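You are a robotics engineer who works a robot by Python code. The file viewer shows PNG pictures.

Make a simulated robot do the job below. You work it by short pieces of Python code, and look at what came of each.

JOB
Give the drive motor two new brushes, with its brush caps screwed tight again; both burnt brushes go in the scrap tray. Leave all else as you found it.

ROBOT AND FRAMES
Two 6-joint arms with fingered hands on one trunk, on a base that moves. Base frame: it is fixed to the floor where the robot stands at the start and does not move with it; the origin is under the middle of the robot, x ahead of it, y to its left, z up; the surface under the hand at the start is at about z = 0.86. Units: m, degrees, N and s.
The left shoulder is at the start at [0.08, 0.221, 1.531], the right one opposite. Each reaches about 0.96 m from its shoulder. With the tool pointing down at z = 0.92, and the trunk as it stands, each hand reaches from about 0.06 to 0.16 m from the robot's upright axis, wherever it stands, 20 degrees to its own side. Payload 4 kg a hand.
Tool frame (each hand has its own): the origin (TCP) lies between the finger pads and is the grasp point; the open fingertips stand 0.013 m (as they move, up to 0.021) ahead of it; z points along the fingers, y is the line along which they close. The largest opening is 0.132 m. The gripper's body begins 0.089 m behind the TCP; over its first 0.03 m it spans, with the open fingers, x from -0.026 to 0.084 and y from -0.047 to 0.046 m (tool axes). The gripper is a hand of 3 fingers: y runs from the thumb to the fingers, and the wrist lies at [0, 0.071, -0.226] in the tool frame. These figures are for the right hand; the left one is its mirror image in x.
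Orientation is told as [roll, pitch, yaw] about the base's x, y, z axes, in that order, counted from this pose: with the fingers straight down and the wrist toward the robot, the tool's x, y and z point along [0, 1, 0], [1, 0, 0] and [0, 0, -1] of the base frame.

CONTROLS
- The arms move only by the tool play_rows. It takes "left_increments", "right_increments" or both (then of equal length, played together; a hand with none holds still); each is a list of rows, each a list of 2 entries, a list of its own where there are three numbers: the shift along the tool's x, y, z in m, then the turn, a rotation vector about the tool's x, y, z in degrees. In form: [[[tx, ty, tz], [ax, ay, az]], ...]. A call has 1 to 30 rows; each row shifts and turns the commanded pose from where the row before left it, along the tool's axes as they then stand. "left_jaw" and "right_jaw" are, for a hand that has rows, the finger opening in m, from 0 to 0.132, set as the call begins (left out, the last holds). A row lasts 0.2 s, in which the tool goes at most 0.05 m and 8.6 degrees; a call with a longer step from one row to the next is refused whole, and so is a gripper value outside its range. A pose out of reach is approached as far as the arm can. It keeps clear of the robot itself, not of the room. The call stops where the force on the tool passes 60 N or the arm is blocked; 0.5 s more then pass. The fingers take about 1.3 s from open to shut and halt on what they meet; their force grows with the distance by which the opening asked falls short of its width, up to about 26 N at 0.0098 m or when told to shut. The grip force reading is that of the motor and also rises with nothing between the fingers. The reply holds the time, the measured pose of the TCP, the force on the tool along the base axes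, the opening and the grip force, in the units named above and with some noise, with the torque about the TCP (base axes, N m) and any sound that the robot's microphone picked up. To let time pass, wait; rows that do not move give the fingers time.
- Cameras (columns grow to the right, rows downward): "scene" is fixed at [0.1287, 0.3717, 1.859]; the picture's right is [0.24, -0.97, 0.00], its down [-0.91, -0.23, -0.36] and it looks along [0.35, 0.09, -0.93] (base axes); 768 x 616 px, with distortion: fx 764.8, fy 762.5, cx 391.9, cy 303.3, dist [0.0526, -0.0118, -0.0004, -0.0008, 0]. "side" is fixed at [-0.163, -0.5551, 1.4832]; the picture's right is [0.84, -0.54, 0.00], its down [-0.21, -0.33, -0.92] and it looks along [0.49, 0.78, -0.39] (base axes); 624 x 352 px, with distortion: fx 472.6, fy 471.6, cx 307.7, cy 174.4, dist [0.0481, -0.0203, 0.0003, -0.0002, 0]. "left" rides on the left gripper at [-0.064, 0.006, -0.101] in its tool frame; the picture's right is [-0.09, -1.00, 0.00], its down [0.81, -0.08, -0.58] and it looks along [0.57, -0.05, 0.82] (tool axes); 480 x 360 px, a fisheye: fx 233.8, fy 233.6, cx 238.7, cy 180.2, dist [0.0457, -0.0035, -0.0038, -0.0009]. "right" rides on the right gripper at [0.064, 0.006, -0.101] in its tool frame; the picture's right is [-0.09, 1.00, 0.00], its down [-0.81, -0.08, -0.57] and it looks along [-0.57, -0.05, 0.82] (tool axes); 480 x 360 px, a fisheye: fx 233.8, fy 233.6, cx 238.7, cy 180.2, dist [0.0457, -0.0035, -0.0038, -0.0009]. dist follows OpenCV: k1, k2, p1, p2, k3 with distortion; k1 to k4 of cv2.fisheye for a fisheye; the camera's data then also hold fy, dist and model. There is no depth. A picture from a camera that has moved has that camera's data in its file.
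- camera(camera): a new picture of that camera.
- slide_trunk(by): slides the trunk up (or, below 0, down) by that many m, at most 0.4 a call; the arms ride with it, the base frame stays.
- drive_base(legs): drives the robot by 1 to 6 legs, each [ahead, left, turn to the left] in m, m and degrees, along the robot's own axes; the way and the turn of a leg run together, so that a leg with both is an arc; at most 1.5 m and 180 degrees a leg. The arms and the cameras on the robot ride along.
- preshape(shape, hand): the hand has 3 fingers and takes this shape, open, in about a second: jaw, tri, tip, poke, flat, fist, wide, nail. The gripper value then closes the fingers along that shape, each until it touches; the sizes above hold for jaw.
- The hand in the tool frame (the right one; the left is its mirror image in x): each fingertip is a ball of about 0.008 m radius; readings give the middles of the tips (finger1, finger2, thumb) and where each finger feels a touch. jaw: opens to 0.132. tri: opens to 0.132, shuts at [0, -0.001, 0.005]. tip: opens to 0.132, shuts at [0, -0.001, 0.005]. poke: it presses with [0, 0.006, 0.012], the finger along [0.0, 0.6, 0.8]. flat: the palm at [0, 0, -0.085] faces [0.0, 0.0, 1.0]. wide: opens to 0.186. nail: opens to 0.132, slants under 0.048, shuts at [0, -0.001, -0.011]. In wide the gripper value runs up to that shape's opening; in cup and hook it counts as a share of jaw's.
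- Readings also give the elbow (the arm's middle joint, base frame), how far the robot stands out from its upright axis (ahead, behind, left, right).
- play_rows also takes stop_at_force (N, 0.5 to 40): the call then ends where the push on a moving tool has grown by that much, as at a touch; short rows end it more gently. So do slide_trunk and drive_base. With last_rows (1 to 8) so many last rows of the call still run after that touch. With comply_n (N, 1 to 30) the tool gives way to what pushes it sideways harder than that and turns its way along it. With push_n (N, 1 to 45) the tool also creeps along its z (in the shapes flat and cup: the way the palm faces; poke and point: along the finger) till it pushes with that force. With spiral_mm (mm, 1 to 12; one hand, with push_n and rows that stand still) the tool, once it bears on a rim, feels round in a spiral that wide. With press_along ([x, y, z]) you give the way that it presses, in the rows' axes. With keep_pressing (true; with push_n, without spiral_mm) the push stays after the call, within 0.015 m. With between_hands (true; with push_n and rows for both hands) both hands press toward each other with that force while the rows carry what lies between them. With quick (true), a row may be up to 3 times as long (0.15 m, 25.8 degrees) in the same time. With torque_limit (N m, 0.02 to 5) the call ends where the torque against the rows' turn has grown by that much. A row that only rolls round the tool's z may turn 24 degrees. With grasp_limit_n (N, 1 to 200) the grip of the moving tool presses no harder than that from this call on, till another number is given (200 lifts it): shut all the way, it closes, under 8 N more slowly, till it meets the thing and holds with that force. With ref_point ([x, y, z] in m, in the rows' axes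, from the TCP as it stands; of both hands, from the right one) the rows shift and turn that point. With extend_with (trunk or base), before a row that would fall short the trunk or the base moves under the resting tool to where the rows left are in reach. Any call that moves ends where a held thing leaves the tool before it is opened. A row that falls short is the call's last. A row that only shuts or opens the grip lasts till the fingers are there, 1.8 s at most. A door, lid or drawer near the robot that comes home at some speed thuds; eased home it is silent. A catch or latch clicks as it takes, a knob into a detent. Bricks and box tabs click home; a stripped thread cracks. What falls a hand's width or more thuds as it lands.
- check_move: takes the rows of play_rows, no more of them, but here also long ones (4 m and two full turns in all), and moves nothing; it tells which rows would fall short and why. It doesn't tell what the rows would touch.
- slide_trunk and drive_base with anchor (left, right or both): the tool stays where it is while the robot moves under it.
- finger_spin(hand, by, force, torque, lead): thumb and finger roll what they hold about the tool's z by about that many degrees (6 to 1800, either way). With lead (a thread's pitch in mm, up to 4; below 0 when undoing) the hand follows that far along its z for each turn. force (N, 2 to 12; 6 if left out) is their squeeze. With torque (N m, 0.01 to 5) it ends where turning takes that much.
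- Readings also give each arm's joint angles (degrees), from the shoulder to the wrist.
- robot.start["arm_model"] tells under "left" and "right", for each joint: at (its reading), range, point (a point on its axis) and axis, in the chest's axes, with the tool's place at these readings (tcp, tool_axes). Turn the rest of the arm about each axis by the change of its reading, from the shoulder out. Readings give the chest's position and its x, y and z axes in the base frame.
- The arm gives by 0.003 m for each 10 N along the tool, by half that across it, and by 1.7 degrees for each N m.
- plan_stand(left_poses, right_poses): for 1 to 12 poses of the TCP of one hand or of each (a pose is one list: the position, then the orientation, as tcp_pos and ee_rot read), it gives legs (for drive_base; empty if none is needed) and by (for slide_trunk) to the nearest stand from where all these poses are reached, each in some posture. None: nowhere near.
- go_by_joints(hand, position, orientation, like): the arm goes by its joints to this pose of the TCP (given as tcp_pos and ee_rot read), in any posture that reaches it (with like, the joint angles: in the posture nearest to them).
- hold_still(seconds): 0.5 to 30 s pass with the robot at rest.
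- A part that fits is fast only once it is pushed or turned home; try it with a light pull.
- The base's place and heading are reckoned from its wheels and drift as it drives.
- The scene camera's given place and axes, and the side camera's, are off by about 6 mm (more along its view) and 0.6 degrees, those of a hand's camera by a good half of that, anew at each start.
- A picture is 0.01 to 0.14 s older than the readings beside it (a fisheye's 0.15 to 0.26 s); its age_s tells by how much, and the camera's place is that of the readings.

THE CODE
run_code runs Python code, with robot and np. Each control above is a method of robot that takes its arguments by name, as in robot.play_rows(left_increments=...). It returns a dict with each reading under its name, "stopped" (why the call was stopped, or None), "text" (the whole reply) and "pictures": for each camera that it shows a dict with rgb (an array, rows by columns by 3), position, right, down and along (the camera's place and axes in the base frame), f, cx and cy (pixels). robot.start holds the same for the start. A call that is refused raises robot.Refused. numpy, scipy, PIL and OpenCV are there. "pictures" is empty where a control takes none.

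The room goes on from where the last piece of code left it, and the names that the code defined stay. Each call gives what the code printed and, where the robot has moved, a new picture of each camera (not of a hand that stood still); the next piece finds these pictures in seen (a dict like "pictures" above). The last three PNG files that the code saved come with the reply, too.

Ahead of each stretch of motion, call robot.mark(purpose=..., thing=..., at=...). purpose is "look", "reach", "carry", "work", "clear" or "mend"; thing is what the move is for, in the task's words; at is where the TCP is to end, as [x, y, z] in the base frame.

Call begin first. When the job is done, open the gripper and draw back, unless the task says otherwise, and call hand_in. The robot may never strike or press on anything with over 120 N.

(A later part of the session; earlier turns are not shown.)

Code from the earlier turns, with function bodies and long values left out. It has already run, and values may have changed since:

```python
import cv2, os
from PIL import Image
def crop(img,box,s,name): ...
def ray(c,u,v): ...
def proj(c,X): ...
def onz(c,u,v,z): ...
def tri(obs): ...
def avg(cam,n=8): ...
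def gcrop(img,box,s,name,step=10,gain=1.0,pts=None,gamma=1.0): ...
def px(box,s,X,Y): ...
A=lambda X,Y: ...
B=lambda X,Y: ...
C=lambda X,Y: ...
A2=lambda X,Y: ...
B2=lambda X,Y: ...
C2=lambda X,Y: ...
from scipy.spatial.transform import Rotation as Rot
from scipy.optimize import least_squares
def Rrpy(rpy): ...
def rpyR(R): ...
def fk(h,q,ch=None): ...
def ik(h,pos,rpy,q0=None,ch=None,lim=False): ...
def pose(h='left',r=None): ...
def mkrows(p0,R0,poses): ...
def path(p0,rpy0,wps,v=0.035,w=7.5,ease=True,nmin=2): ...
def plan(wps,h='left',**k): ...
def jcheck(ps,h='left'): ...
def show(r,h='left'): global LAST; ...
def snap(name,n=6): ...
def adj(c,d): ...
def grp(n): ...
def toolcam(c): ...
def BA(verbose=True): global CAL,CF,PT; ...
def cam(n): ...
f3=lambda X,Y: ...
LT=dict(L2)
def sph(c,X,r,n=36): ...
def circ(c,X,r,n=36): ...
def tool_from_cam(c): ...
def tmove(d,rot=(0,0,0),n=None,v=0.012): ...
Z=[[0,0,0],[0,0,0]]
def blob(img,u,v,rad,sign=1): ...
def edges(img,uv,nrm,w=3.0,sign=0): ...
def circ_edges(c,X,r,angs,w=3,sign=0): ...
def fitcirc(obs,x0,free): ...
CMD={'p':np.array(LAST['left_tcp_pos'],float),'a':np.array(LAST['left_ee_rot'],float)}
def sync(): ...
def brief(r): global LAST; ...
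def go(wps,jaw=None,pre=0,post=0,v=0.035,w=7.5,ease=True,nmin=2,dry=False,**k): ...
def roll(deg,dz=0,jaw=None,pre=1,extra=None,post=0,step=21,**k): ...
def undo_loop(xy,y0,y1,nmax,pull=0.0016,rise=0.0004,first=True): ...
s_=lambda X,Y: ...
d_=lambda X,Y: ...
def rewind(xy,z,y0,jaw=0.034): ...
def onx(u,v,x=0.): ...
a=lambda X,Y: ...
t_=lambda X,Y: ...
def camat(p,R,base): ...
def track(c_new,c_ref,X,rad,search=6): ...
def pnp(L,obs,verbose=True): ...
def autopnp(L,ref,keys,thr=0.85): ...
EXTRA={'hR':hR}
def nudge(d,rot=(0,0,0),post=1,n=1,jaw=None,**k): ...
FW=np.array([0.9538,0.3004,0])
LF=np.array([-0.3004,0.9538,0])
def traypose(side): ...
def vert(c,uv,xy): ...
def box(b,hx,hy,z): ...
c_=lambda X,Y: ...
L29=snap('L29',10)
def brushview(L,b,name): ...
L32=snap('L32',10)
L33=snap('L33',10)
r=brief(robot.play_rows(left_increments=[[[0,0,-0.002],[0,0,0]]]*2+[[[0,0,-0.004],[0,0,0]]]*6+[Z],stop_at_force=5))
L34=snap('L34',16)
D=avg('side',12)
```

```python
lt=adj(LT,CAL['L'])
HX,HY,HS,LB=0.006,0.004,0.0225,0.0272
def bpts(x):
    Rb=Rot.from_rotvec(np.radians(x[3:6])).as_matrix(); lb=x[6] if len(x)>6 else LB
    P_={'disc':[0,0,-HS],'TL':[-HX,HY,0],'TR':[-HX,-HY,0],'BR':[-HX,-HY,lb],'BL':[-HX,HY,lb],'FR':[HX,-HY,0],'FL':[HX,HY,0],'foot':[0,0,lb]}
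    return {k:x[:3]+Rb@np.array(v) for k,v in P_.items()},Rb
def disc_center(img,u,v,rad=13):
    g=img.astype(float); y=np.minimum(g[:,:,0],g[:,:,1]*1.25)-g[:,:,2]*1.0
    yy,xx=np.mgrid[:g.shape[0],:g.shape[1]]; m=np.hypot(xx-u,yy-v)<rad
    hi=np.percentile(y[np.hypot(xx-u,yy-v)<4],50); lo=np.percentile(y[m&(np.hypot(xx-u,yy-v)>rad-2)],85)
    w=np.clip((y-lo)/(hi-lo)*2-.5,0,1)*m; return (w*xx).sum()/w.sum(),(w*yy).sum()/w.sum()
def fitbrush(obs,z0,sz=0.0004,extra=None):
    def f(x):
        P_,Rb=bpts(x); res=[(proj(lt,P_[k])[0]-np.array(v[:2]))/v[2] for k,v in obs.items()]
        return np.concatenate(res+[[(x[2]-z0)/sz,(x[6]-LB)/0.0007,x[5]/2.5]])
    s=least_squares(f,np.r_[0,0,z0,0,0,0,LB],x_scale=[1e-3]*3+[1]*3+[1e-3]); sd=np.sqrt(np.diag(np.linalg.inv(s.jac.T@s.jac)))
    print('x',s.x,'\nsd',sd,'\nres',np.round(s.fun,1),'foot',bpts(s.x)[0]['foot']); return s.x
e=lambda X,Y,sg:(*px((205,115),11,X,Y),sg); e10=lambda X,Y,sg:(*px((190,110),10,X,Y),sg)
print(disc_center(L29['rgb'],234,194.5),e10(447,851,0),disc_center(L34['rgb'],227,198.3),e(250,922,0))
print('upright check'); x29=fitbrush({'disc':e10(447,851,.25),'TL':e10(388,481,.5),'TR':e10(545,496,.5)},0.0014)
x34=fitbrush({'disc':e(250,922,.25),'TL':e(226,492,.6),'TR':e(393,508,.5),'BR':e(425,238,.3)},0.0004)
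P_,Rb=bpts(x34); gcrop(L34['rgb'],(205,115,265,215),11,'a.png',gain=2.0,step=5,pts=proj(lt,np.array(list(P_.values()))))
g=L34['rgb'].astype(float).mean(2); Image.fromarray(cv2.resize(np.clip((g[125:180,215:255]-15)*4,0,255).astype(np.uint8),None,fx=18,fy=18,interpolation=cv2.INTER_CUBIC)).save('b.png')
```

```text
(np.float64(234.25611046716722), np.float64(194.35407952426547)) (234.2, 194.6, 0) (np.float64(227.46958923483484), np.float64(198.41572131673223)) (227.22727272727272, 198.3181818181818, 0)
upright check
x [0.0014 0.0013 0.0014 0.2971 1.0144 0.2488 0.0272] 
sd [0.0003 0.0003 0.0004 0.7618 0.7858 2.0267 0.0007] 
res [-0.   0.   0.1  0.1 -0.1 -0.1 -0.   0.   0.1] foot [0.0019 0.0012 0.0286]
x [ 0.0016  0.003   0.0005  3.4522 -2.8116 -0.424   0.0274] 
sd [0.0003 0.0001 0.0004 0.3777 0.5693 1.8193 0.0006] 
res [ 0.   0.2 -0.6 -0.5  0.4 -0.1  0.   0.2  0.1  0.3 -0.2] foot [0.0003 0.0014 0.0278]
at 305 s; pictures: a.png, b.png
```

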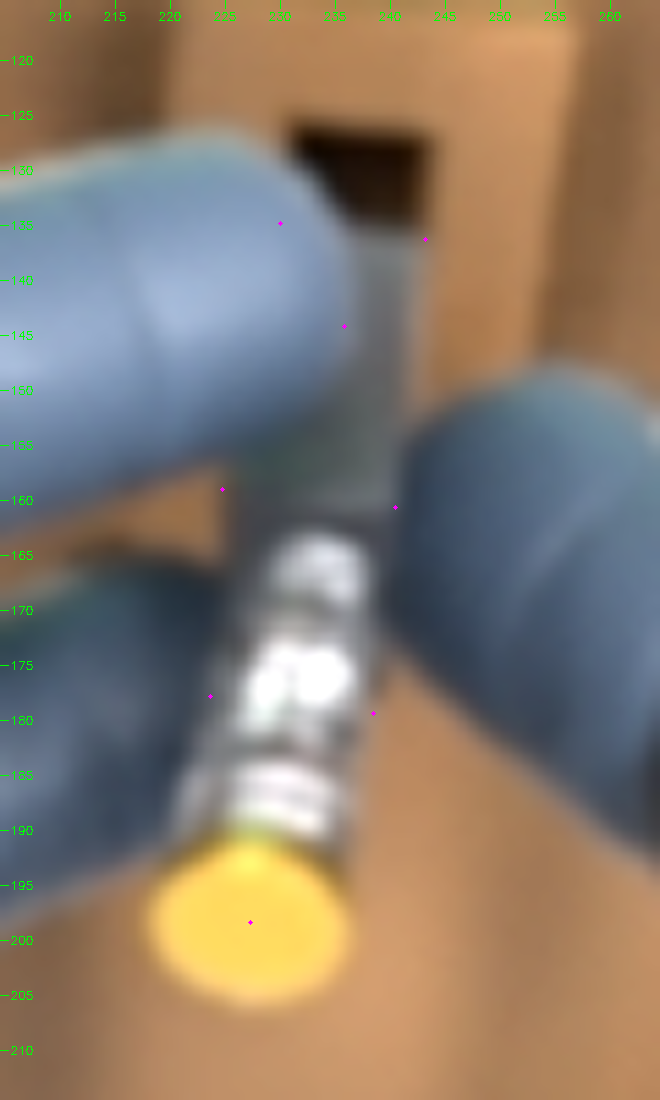

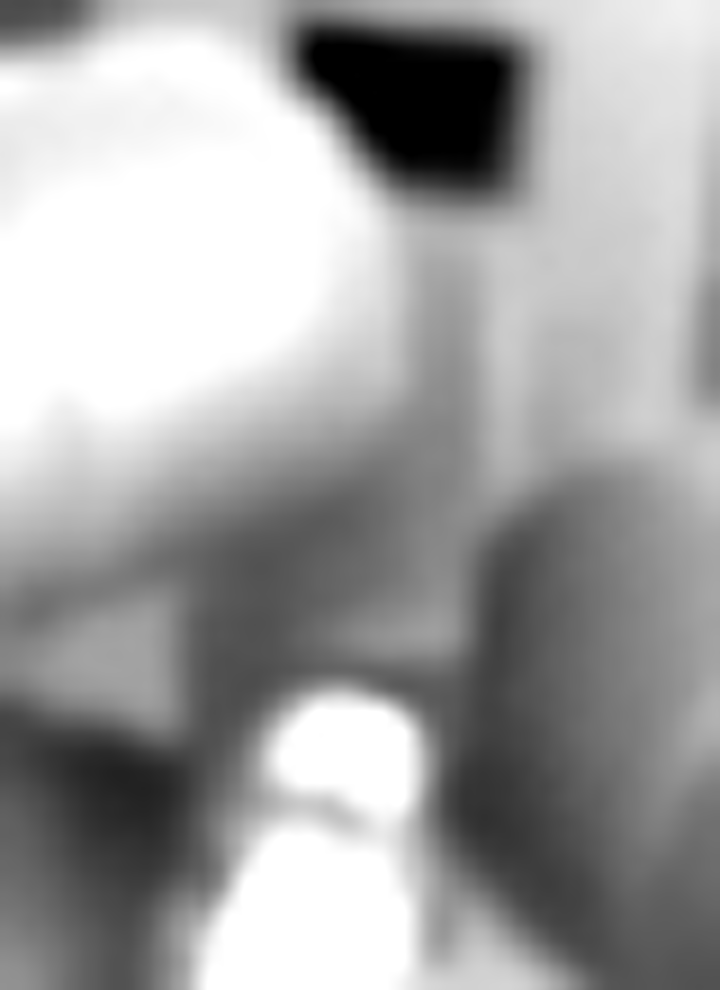

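```python
xb=x34.copy(); xb[5]=-1.7
P_,Rb=bpts(xb); foot=P_['foot']
p,R=autopnp(L34,'L28',['bNL','bNR','bFR','bFL','mNR','mNL'],thr=0.7); print('CMD',CMD)
c=cam('L22'); zh=PT['hL'][2]
hR=onz(c,*px((190,90),10,538,368),zh); print('hR',hR,'from L',PT['hL']-0.076*LF, 'capR',PT['capR']); 
PT['hR']=hR; EXTRA['hR']=hR
RS=Rrpy([0,0,-72.5])
Rg=RS@Rb.T; ag=rpyR(Rg); print(ag)
pg=np.r_[hR[:2],zh+0.008]-Rg@foot; print(pg)
wps=[(CMD['p']+[0.002,0.012,0.03],[0,0,-74]),([0.418,0.27,1.005],ag*[.6,.6,1]+[0,0,-3]),([pg[0],pg[1]-0.02,pg[2]+0.008],ag),(pg,ag)]
go(wps,v=0.025,dry=True)
```

```text
pnp [0.41   0.189  0.9245] [ -0.14  -0.36 -72.32] read [0.4103 0.1906 0.9264] res {'bNL': [0.2, 0.3], 'bNR': [-0.0, -0.1], 'bFR': [-0.1, 0.0], 'bFL': [-0.0, -0.1], 'mNR': [-0.3, -0.0], 'mNL': [0.2, -0.1]}
CMD {'p': array([0.412 , 0.1905, 0.9265]), 'a': array([  0. ,   0. , -72.6])}
hR [0.426  0.3734 0.9726] from L [0.4258 0.373  0.9726] capR [0.4266 0.3726 0.9901]
[  2.8658  -3.4086 -74.2861]
[0.4236 0.3758 1.0082]
[0.4125 0.1929 0.9351] [  0.   0. -73.] [ -14.7   -2.3    0.    91.5  -35.3 -109.1  -64.1] 0.0
[0.4137 0.1999 0.9521] [  0.   0. -74.] [ -13.7   -2.8    0.    94.9  -36.5 -110.4  -67.5] 0.0
[0.4149 0.2138 0.9704] [  0.  -0. -75.] [ -11.5   -3.5    0.    98.7  -37.8 -110.7  -72.1] 0.0
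[0.4161 0.2333 0.9872] [  1.  -1. -76.] [  -8.3   -4.5    0.   102.7  -38.7 -109.7  -77.3] 0.0
[0.4172 0.2555 1.    ] [  1.  -2. -77.] [  -4.3   -5.3    0.   105.8  -38.9 -107.8  -82.1] 0.0
[0.4185 0.2778 1.0068] [  2.  -2. -77.] [  -0.4   -5.5    0.   107.2  -38.8 -105.8  -85.7] 0.0
[0.4205 0.3015 1.0113] [  2.  -3. -76.] [   3.9   -5.2    0.   107.7  -38.4 -104.1  -88.5] 0.0
[0.4224 0.3264 1.0146] [  3.  -3. -75.] [   8.1   -4.5    0.   107.7  -37.9 -102.5  -90.9] 0.0
[0.4235 0.3508 1.0161] [  3.  -3. -74.] [  12.1   -3.7    0.   107.1  -37.4 -100.6  -93.4] 0.0
[0.4236 0.368  1.0124] [  3.  -3. -74.] [ 14.8  -3.1   0.  105.9 -37.1 -98.5 -95.1] 0.0
[0.4236 0.3758 1.0082] [  3.  -3. -74.] [ 16.   -2.9   0.  104.9 -36.9 -97.3 -95.6] 0.0
11 every row is in reach
left fingertips at the last pose, as now bent (base frame): [[0.414, 0.362, 1.003], [0.437, 0.369, 1.004], [0.42, 0.384, 1.004]]
at 305 s; pictures: scene, side
```

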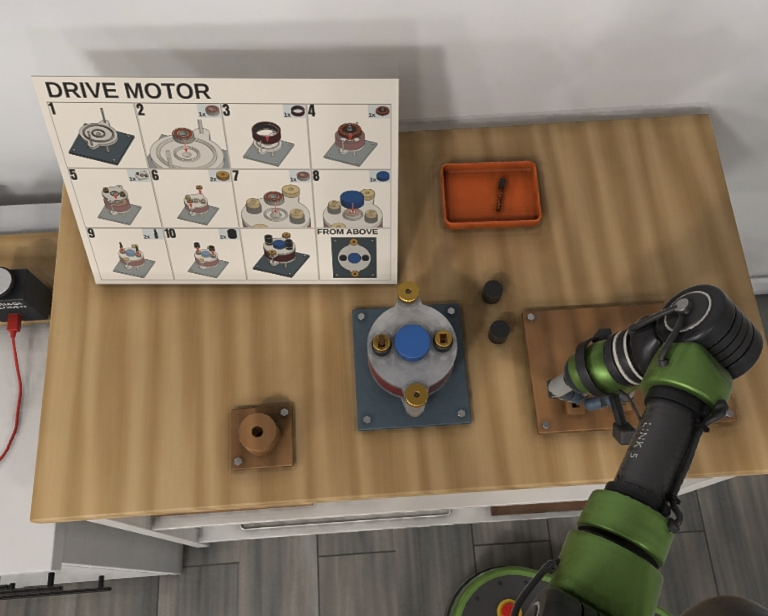

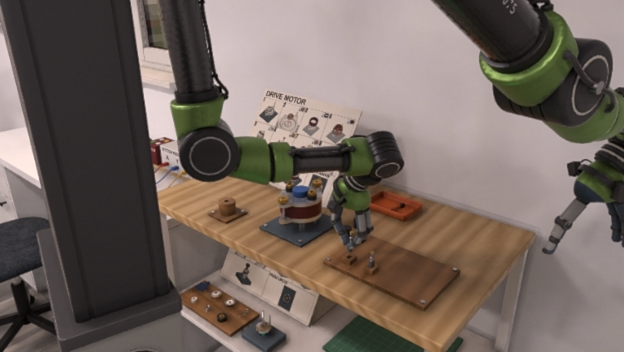

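```python
r=go(wps,v=0.025,post=3)
L35=snap('L35',16)
MK=['nutN','mNR','mNL','bNL','sB','hL','oL','br2','bFL','mFR']
p,R=autopnp(L35,'L22',['nutN','mNR','mNL','bNL','sB','hL','oL','br2'],thr=0.75)
def slotview(L,h,xb,name,box_=(205,105,275,215),s=10):
    c=L['cam']; p,R=L['p'],L['R']; P_,Rb=bpts(xb); zh=h[2]
    f=p+R@P_['foot']; d=f-h; Rw=RS.T@R@Rb
    print('foot - slot (fwd,right,up) mm',np.round([d@FW*1e3,-d@LF*1e3,d[2]*1e3],2),'brush turn vs slot (deg, tool axes)',np.round(np.degrees(Rot.from_matrix(Rw).as_rotvec()),1))
    pts=np.vstack([proj(c,box(h[:2],0.0063,0.0043,zh)),circ(c,h,0.011,24),proj(lt,np.array([P_[k] for k in ['disc','TL','TR','BR','BL']]))])
    gcrop(L['rgb'],box_,s,name,gain=2.0,step=5,pts=pts); return d
slotview(L35,hR,xb,'a.png')
gcrop(L35['rgb'],(215,105,265,160),18,'b.png',gain=2.2,step=5)
```

```text
307.7 stop: None p [0.4222, 0.3753, 1.0069] [2.8, -3.4, -74.1] F [-0.4, -0.1, -0.3] M [0.0, -0.03, 0.01] open 0.0024 gf 3.0 {'left_mean force': [-0.19, -0.31, -0.21], 'left_touch': [[-0.0052, 0.0066, 0.0043], [0.0076, 0.0063, 0.0049], [0.0009, -0.002, 0.0045]]}
pnp [0.4227 0.3754 1.0068] [  2.71  -3.41 -73.98] read [0.4222 0.3753 1.0069] res {'nutN': [-0.4, 0.2], 'mNR': [0.0, -0.1], 'mNL': [0.3, -0.1], 'bNL': [0.1, -0.1], 'sB': [-0.1, 0.1], 'hL': [0.4, 0.0], 'oL': [-0.1, -0.1], 'br2': [-0.2, 0.1]}
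foot - slot (fwd,right,up) mm [-1.    0.12  6.63] brush turn vs slot (deg, tool axes) [ 0.  -0.2 -0.3]
at 308 s; pictures: scene, left, side, a.png, b.png
```

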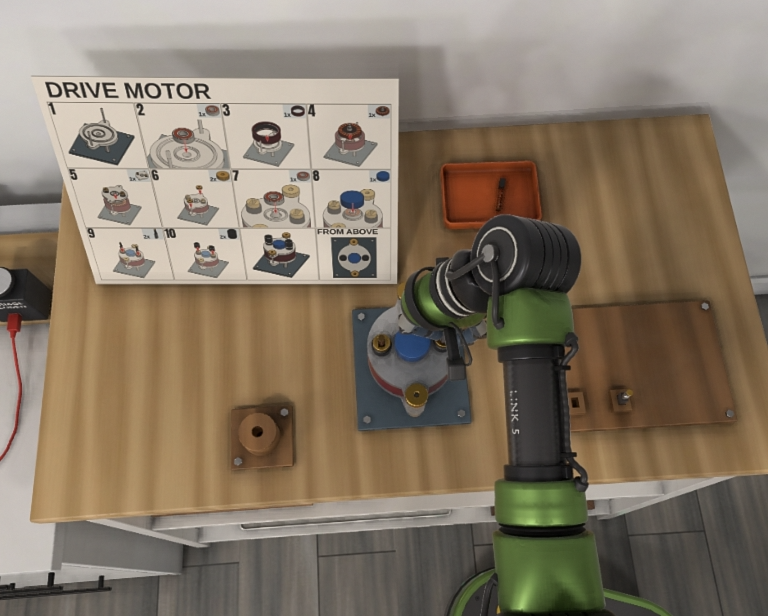

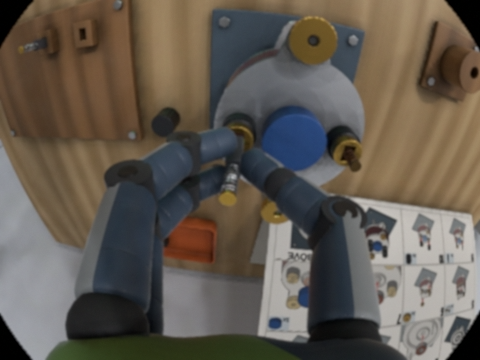

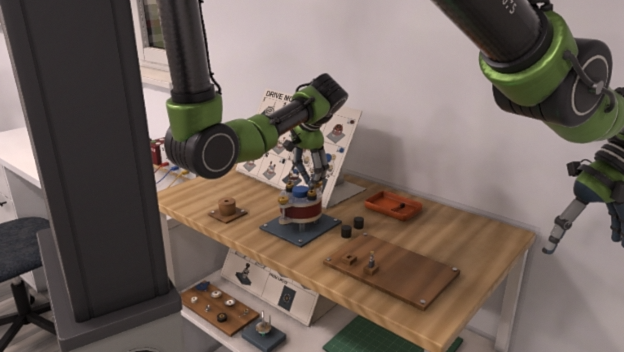

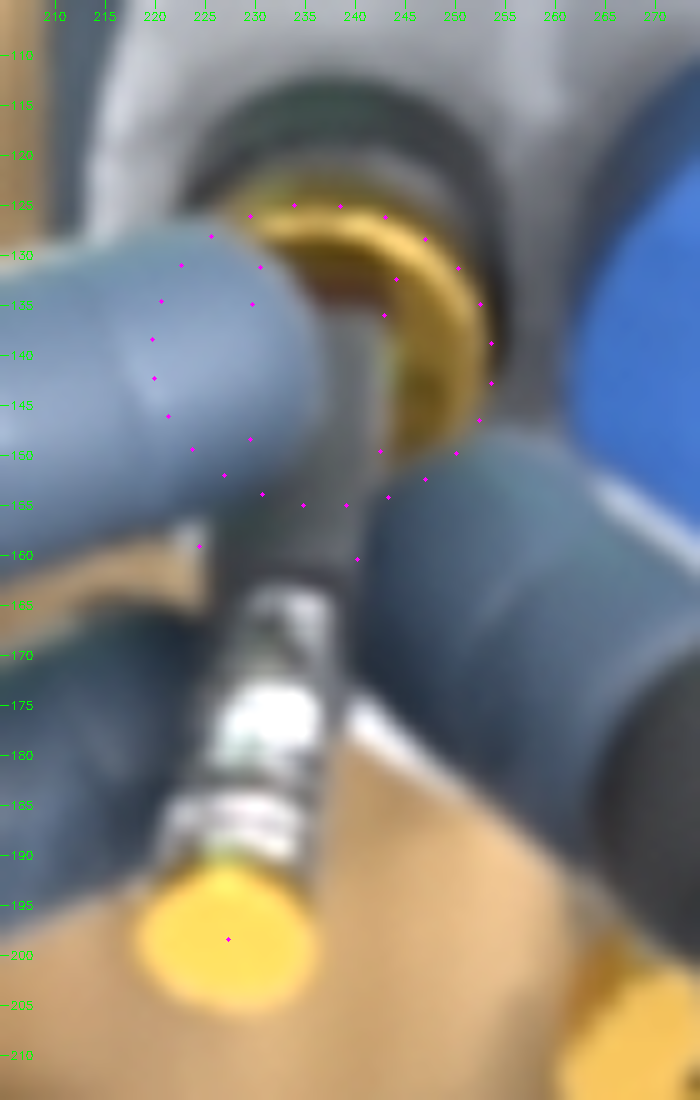

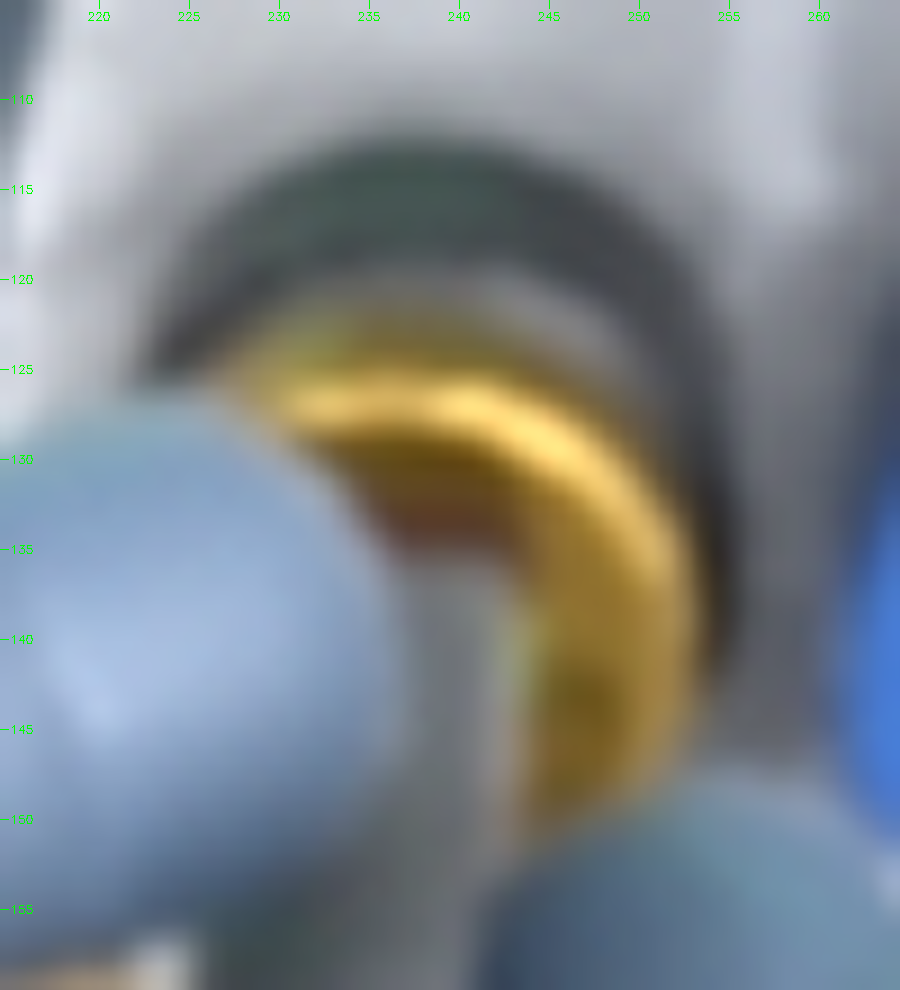

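```python
def wmove(fwd=0,right=0,up=0,drpy=(0,0,0),n=2,post=3,**k):
    return go([(CMD['p']+(fwd*FW-right*LF+np.array([0,0,up]))*1e-3,CMD['a']+np.array(drpy))],v=1,w=100,nmin=n,ease=False,post=post,**k)
r=wmove(fwd=1.0,right=-0.1,up=-4.6,drpy=(0,0,-0.3),n=3)
L36=snap('L36',16)
MK=['nutN','mNR','mNL','bNL','sB','hL','oL','br2']
p,R=autopnp(L36,'L22',MK,thr=0.75); slotview(L36,hR,xb,'a.png')
gcrop(L36['rgb'],(215,105,265,160),18,'b.png',gain=2.2,step=5)
```

```text
309.0 stop: None p [0.422, 0.3767, 1.0028] [2.7, -3.3, -74.5] F [0.0, -0.5, -0.6] M [0.01, 0.0, 0.01] open 0.0024 gf 3.1 {'left_mean force': [-0.33, -0.01, -0.34], 'left_touch': [[-0.0051, 0.0068, 0.0055], [0.0072, 0.0057, 0.0054], [0.0012, -0.0026, 0.0046]]}
pnp [0.4229 0.3763 1.0025] [  2.69  -3.3  -74.5 ] read [0.422  0.3767 1.0028] res {'nutN': [-0.3, 0.3], 'mNR': [-0.4, 0.2], 'mNL': [0.3, -0.0], 'bNL': [0.1, -0.2], 'sB': [-0.0, 0.0], 'hL': [0.5, 0.0], 'oL': [-0.0, -0.2], 'br2': [-0.1, -0.1]}
foot - slot (fwd,right,up) mm [-0.62 -0.7   2.31] brush turn vs slot (deg, tool axes) [ 0.1 -0.2  0.2]
at 309 s; pictures: scene, left, side, a.png, b.png
```

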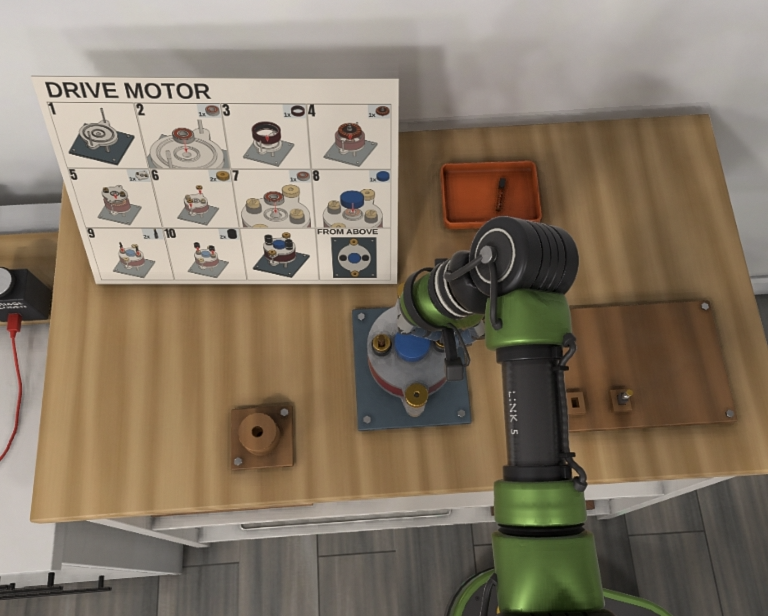

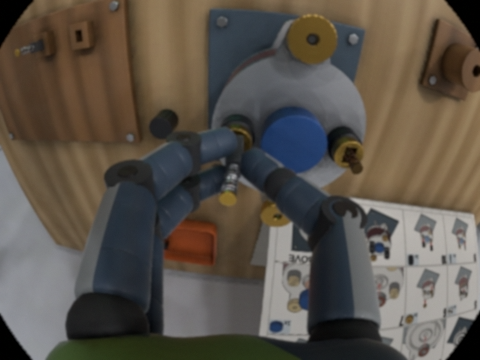

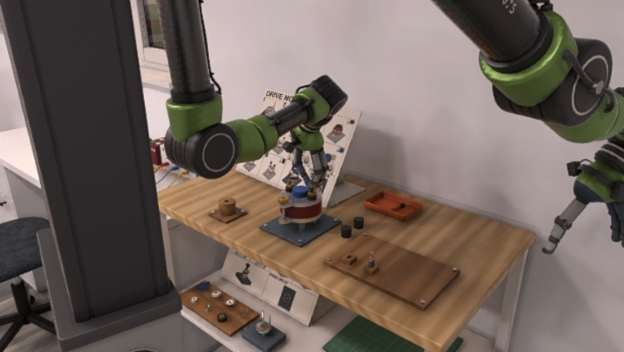

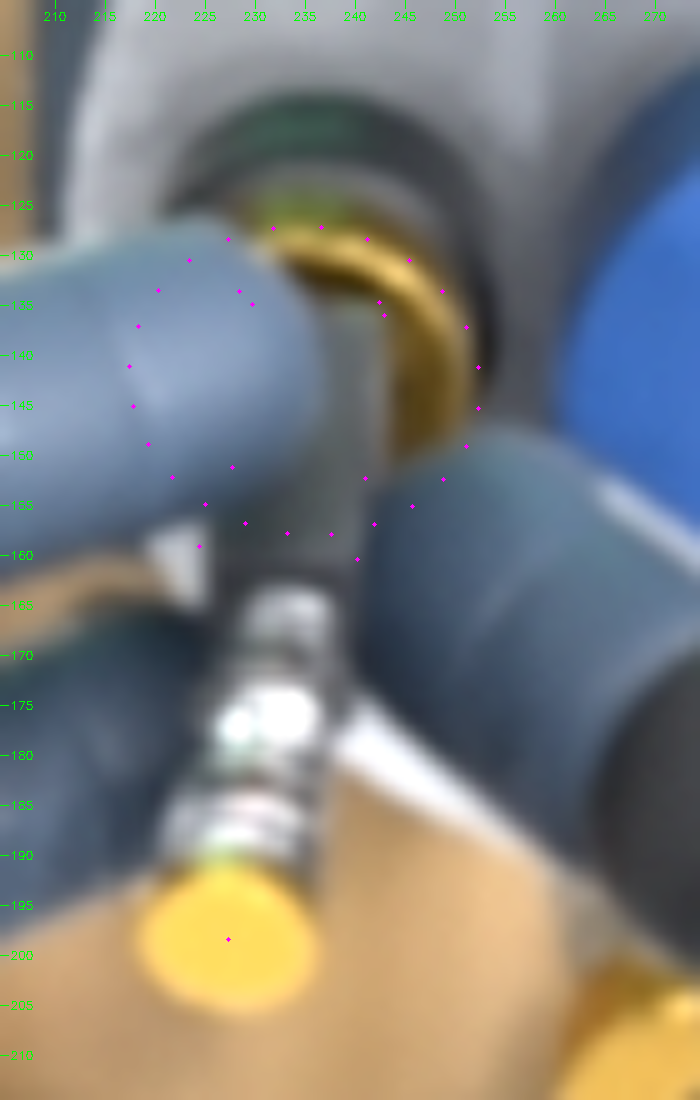

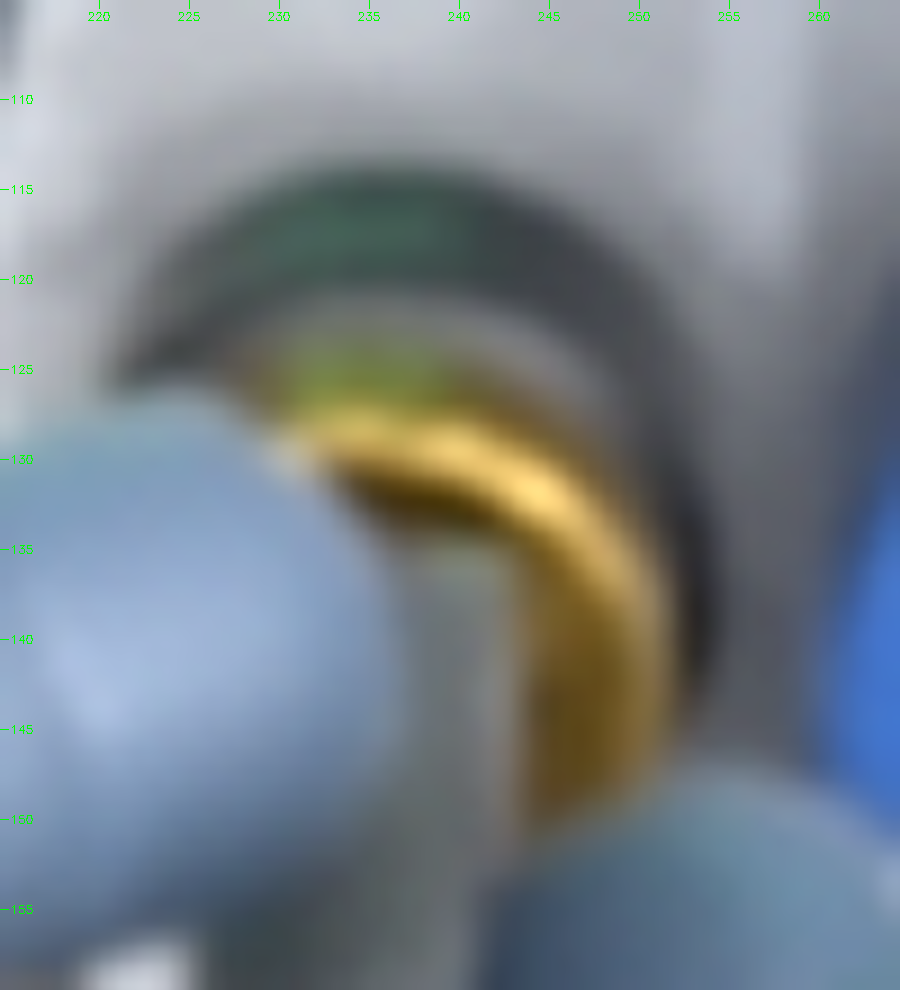

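```python
r=wmove(fwd=0.7,right=0.8,up=-1.0,n=2,post=4)
L37=snap('L37',16)
p,R=autopnp(L37,'L22',MK,thr=0.75); slotview(L37,hR,xb,'a.png')
gcrop(L37['rgb'],(215,105,265,160),18,'b.png',gain=2.2,step=5)
```

```text
310.3 stop: None p [0.4235, 0.3757, 1.002] [2.7, -3.3, -74.5] F [-0.9, -0.3, 0.7] M [0.02, -0.02, -0.03] open 0.0024 gf 3.6 {'left_mean force': [0.08, -0.24, 0.02], 'left_touch': [[-0.0047, 0.0074, 0.0043], [0.0073, 0.0067, 0.0055], [0.0012, -0.003, 0.005]]}
pnp [0.4244 0.3757 1.0021] [  2.67  -3.27 -74.45] read [0.4235 0.3757 1.002 ] res {'nutN': [-0.4, 0.3], 'mNR': [-0.4, 0.3], 'mNL': [0.3, -0.2], 'bNL': [0.2, -0.2], 'sB': [-0.1, -0.0], 'hL': [0.5, 0.1], 'oL': [0.0, -0.2], 'br2': [-0.1, -0.1]}
foot - slot (fwd,right,up) mm [0.65 0.27 1.91] brush turn vs slot (deg, tool axes) [ 0.1 -0.2  0.2]
at 310 s; pictures: scene, side, a.png, b.png
```

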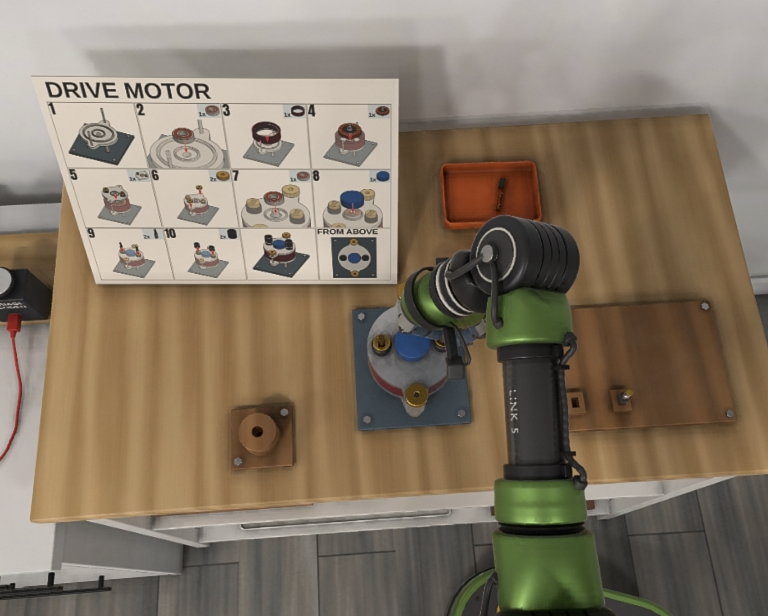

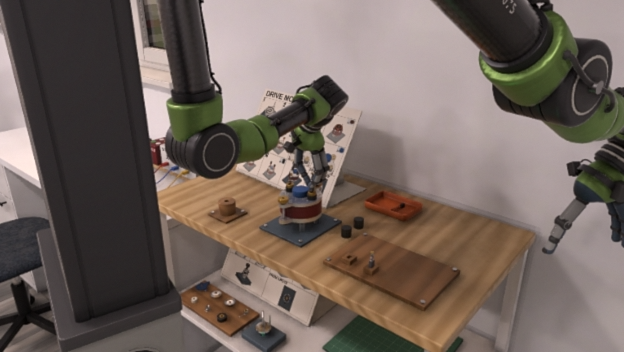

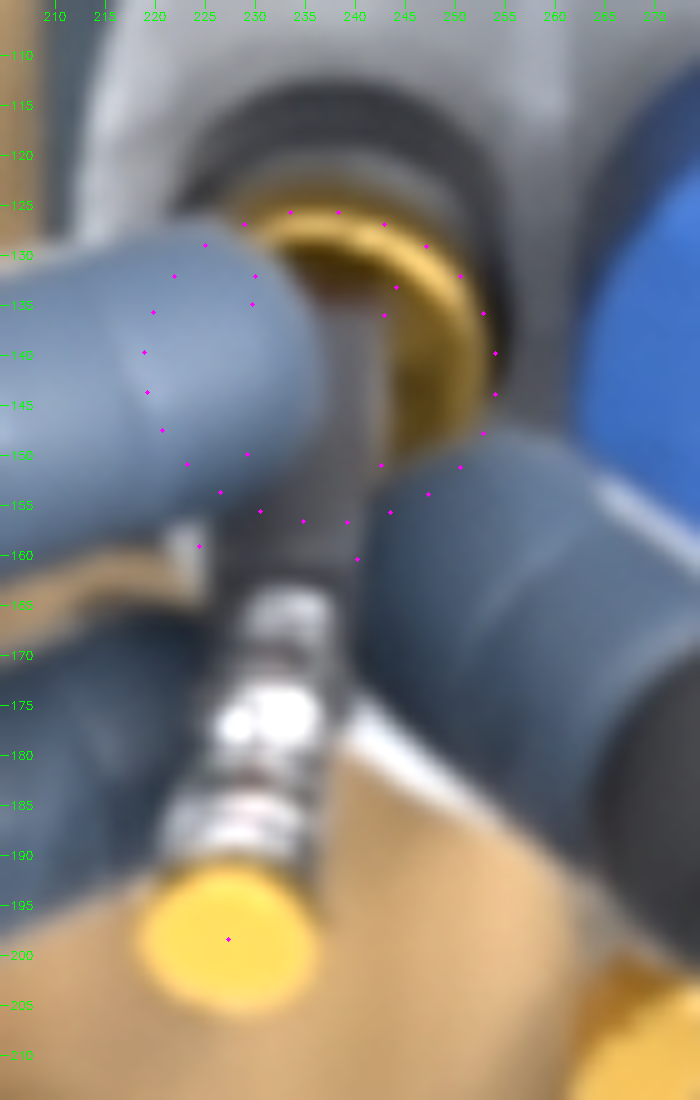

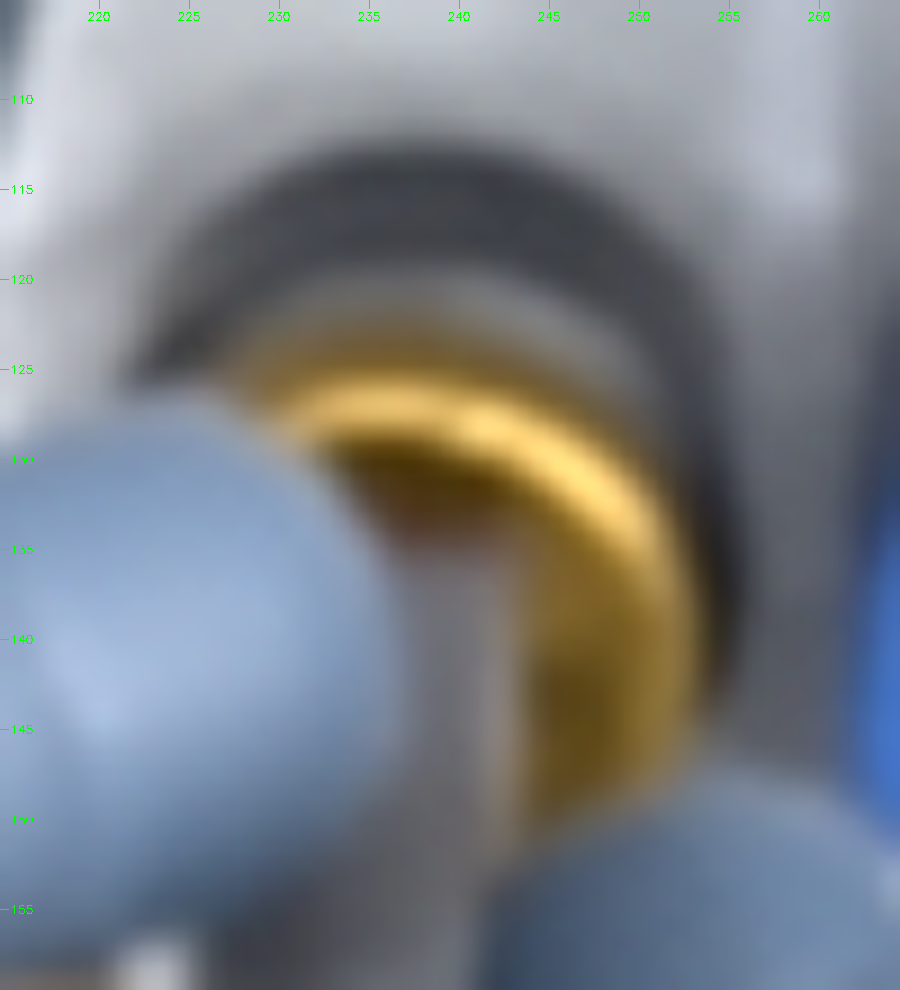

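```python
def wrows(steps):
    R=Rrpy(CMD['a']); return [[(R.T@((f*FW-r_*LF+np.array([0,0,u]))*1e-3)).tolist(),[0,0,0]] for f,r_,u in steps]
def wplay(steps,post=2,**k):
    r=brief(robot.play_rows(left_increments=wrows(steps)+[Z]*post,**k))
    if not r['stopped']:
        f,r_,u=np.sum(steps,0); CMD['p']=CMD['p']+(f*FW-r_*LF+np.array([0,0,u]))*1e-3
    return r
robot.mark(purpose='work',thing='first new brush',at=[0.424,0.3757,0.991])
r=wplay([(-0.2,0.2,-0.7)]+[(0,0,-0.7)]*6,post=2,stop_at_force=2.0)
L38=snap('L38',16)
p,R=autopnp(L38,'L22',MK,thr=0.75); slotview(L38,hR,xb,'a.png')
gcrop(L38['rgb'],(215,105,265,160),18,'b.png',gain=2.2,step=5)
```

```text
312.3 stop: None p [0.4239, 0.3753, 0.9988] [2.7, -3.3, -74.5] F [0.8, -0.6, 0.6] M [0.02, -0.02, 0.02] open 0.0024 gf 3.1 {'left_mean force': [0.45, 0.45, 0.27], 'left_touch': [[-0.0049, 0.0067, 0.0051], [0.0068, 0.0052, 0.0049], [0.0011, -0.0021, 0.0055]]}
pnp [0.4241 0.3747 0.9987] [  2.66  -3.31 -74.48] read [0.4239 0.3753 0.9988] res {'nutN': [-0.3, 0.4], 'mNR': [-0.5, 0.2], 'mNL': [0.3, -0.2], 'bNL': [0.2, -0.1], 'sB': [0.0, 0.1], 'hL': [0.6, 0.0], 'oL': [-0.1, -0.3], 'br2': [-0.2, -0.1]}
foot - slot (fwd,right,up) mm [ 0.06  1.2  -1.51] brush turn vs slot (deg, tool axes) [ 0.1 -0.2  0.2]
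at 312 s; pictures: scene, left, side, a.png, b.png
```

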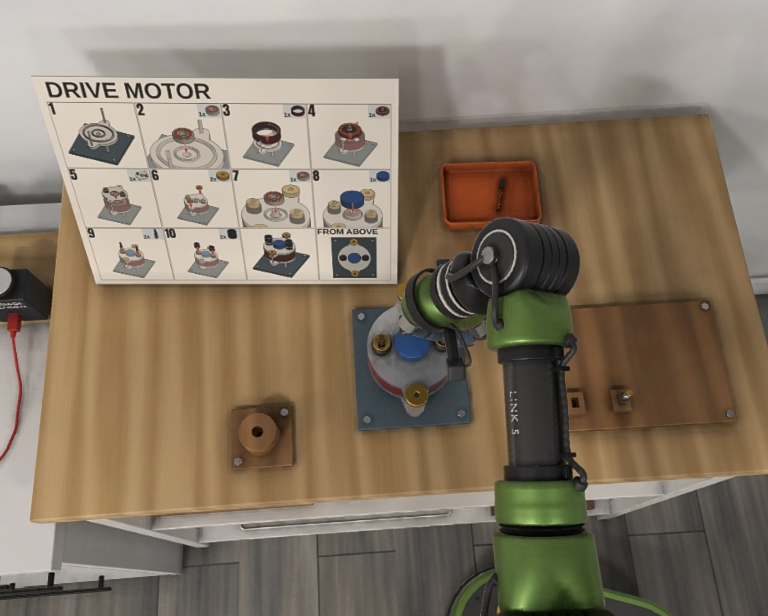

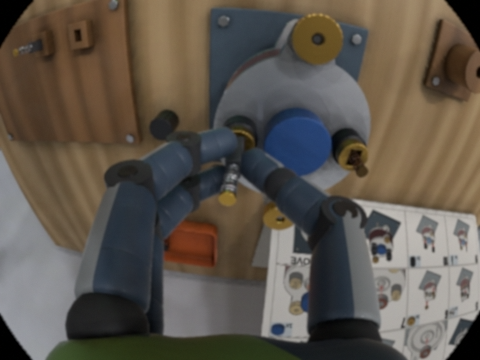

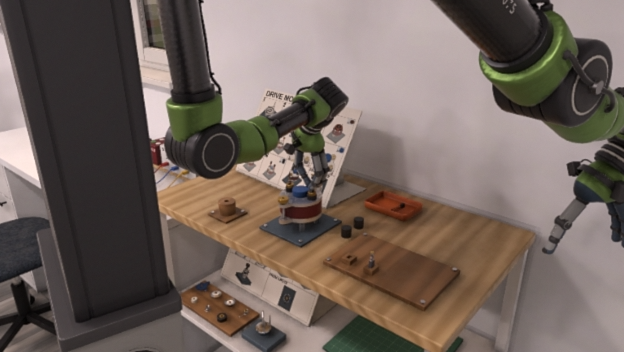

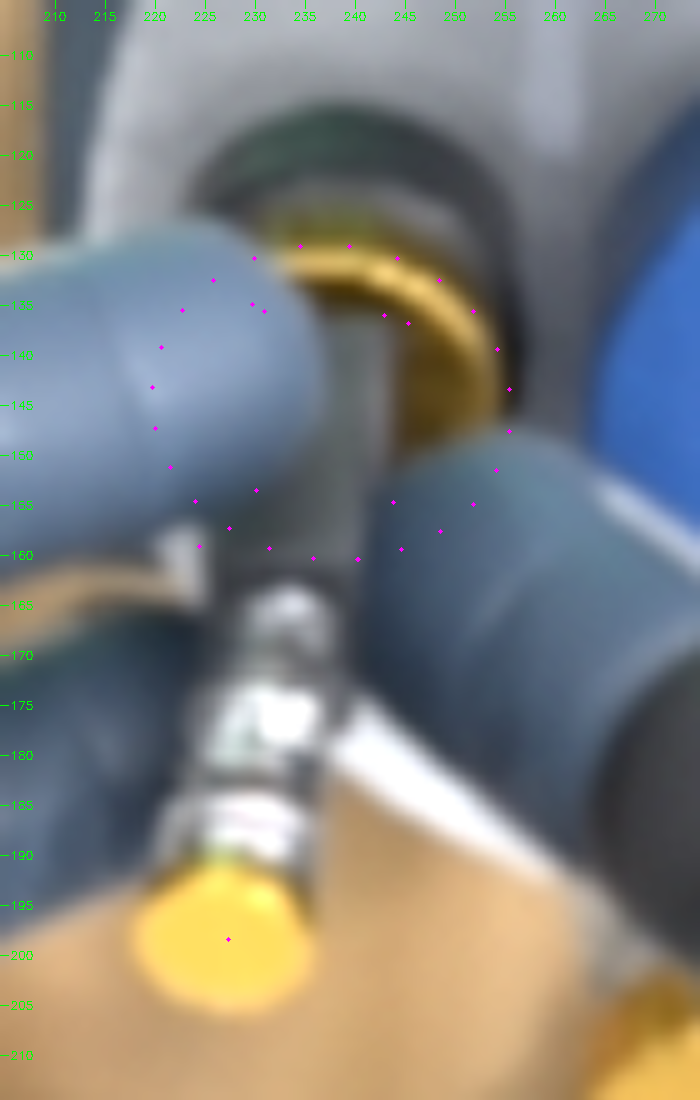

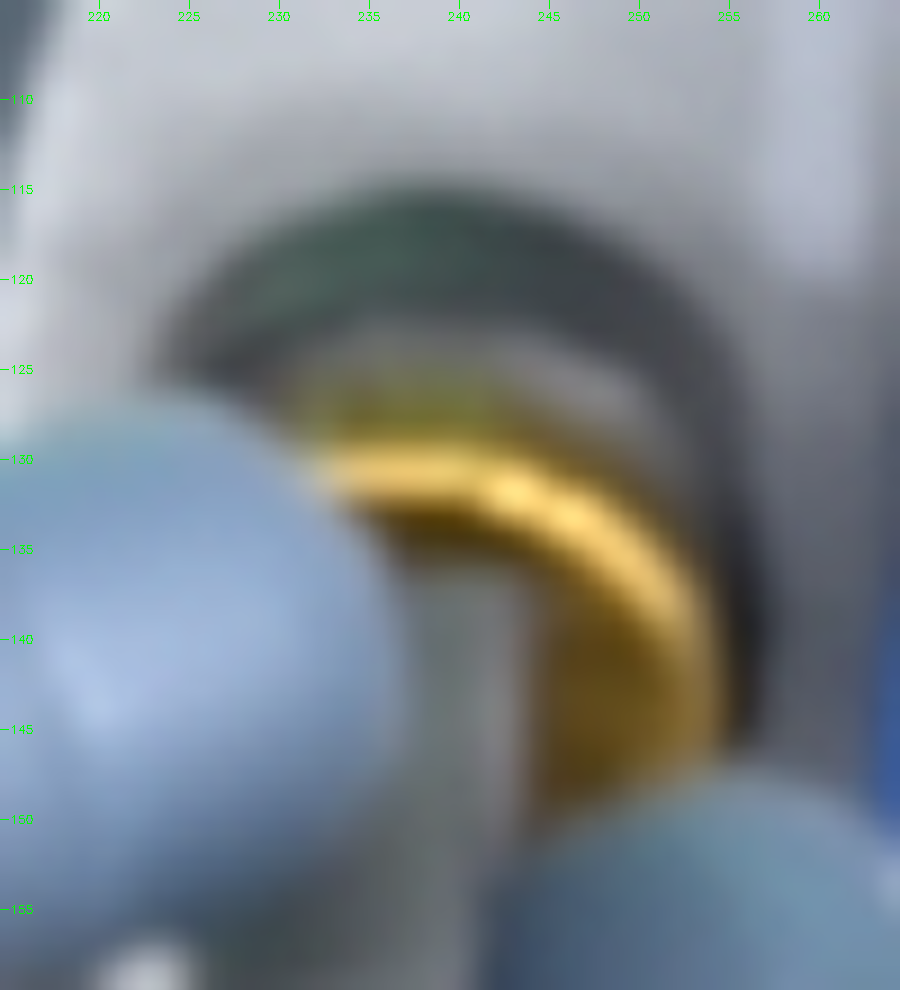

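```python
r=wplay([(0,-0.4,-0.6),(0,-0.3,-0.8)]+[(0,0,-1.1)]*6,post=2,stop_at_force=2.5)
L39=snap('L39',16)
p,R=autopnp(L39,'L22',MK,thr=0.75); slotview(L39,hR,xb,'a.png')
gcrop(L39['rgb'],(215,110,265,165),18,'b.png',gain=2.2,step=5)
```

```text
314.5 stop: None p [0.424, 0.3757, 0.9908] [2.7, -3.3, -74.5] F [0.6, -0.5, 0.6] M [0.05, 0.01, -0.02] open 0.0026 gf 2.5 {'left_mean force': [0.6, 0.0, -0.19], 'left_touch': [[-0.0047, 0.0072, 0.0047], [0.0068, 0.0061, 0.0049], [0.0012, -0.0024, 0.0033]]}
pnp [0.4241 0.3756 0.9903] [  2.62  -3.3  -74.49] read [0.424  0.3757 0.9908] res {'nutN': [-0.3, 0.4], 'mNR': [-0.6, 0.1], 'mNL': [0.3, -0.1], 'bNL': [0.2, -0.1], 'sB': [-0.0, 0.0], 'hL': [0.8, 0.1], 'oL': [-0.1, -0.4], 'br2': [-0.1, -0.1]}
foot - slot (fwd,right,up) mm [ 0.3   0.35 -9.93] brush turn vs slot (deg, tool axes) [ 0.1 -0.2  0.2]
at 315 s; pictures: scene, left, side, a.png, b.png
```

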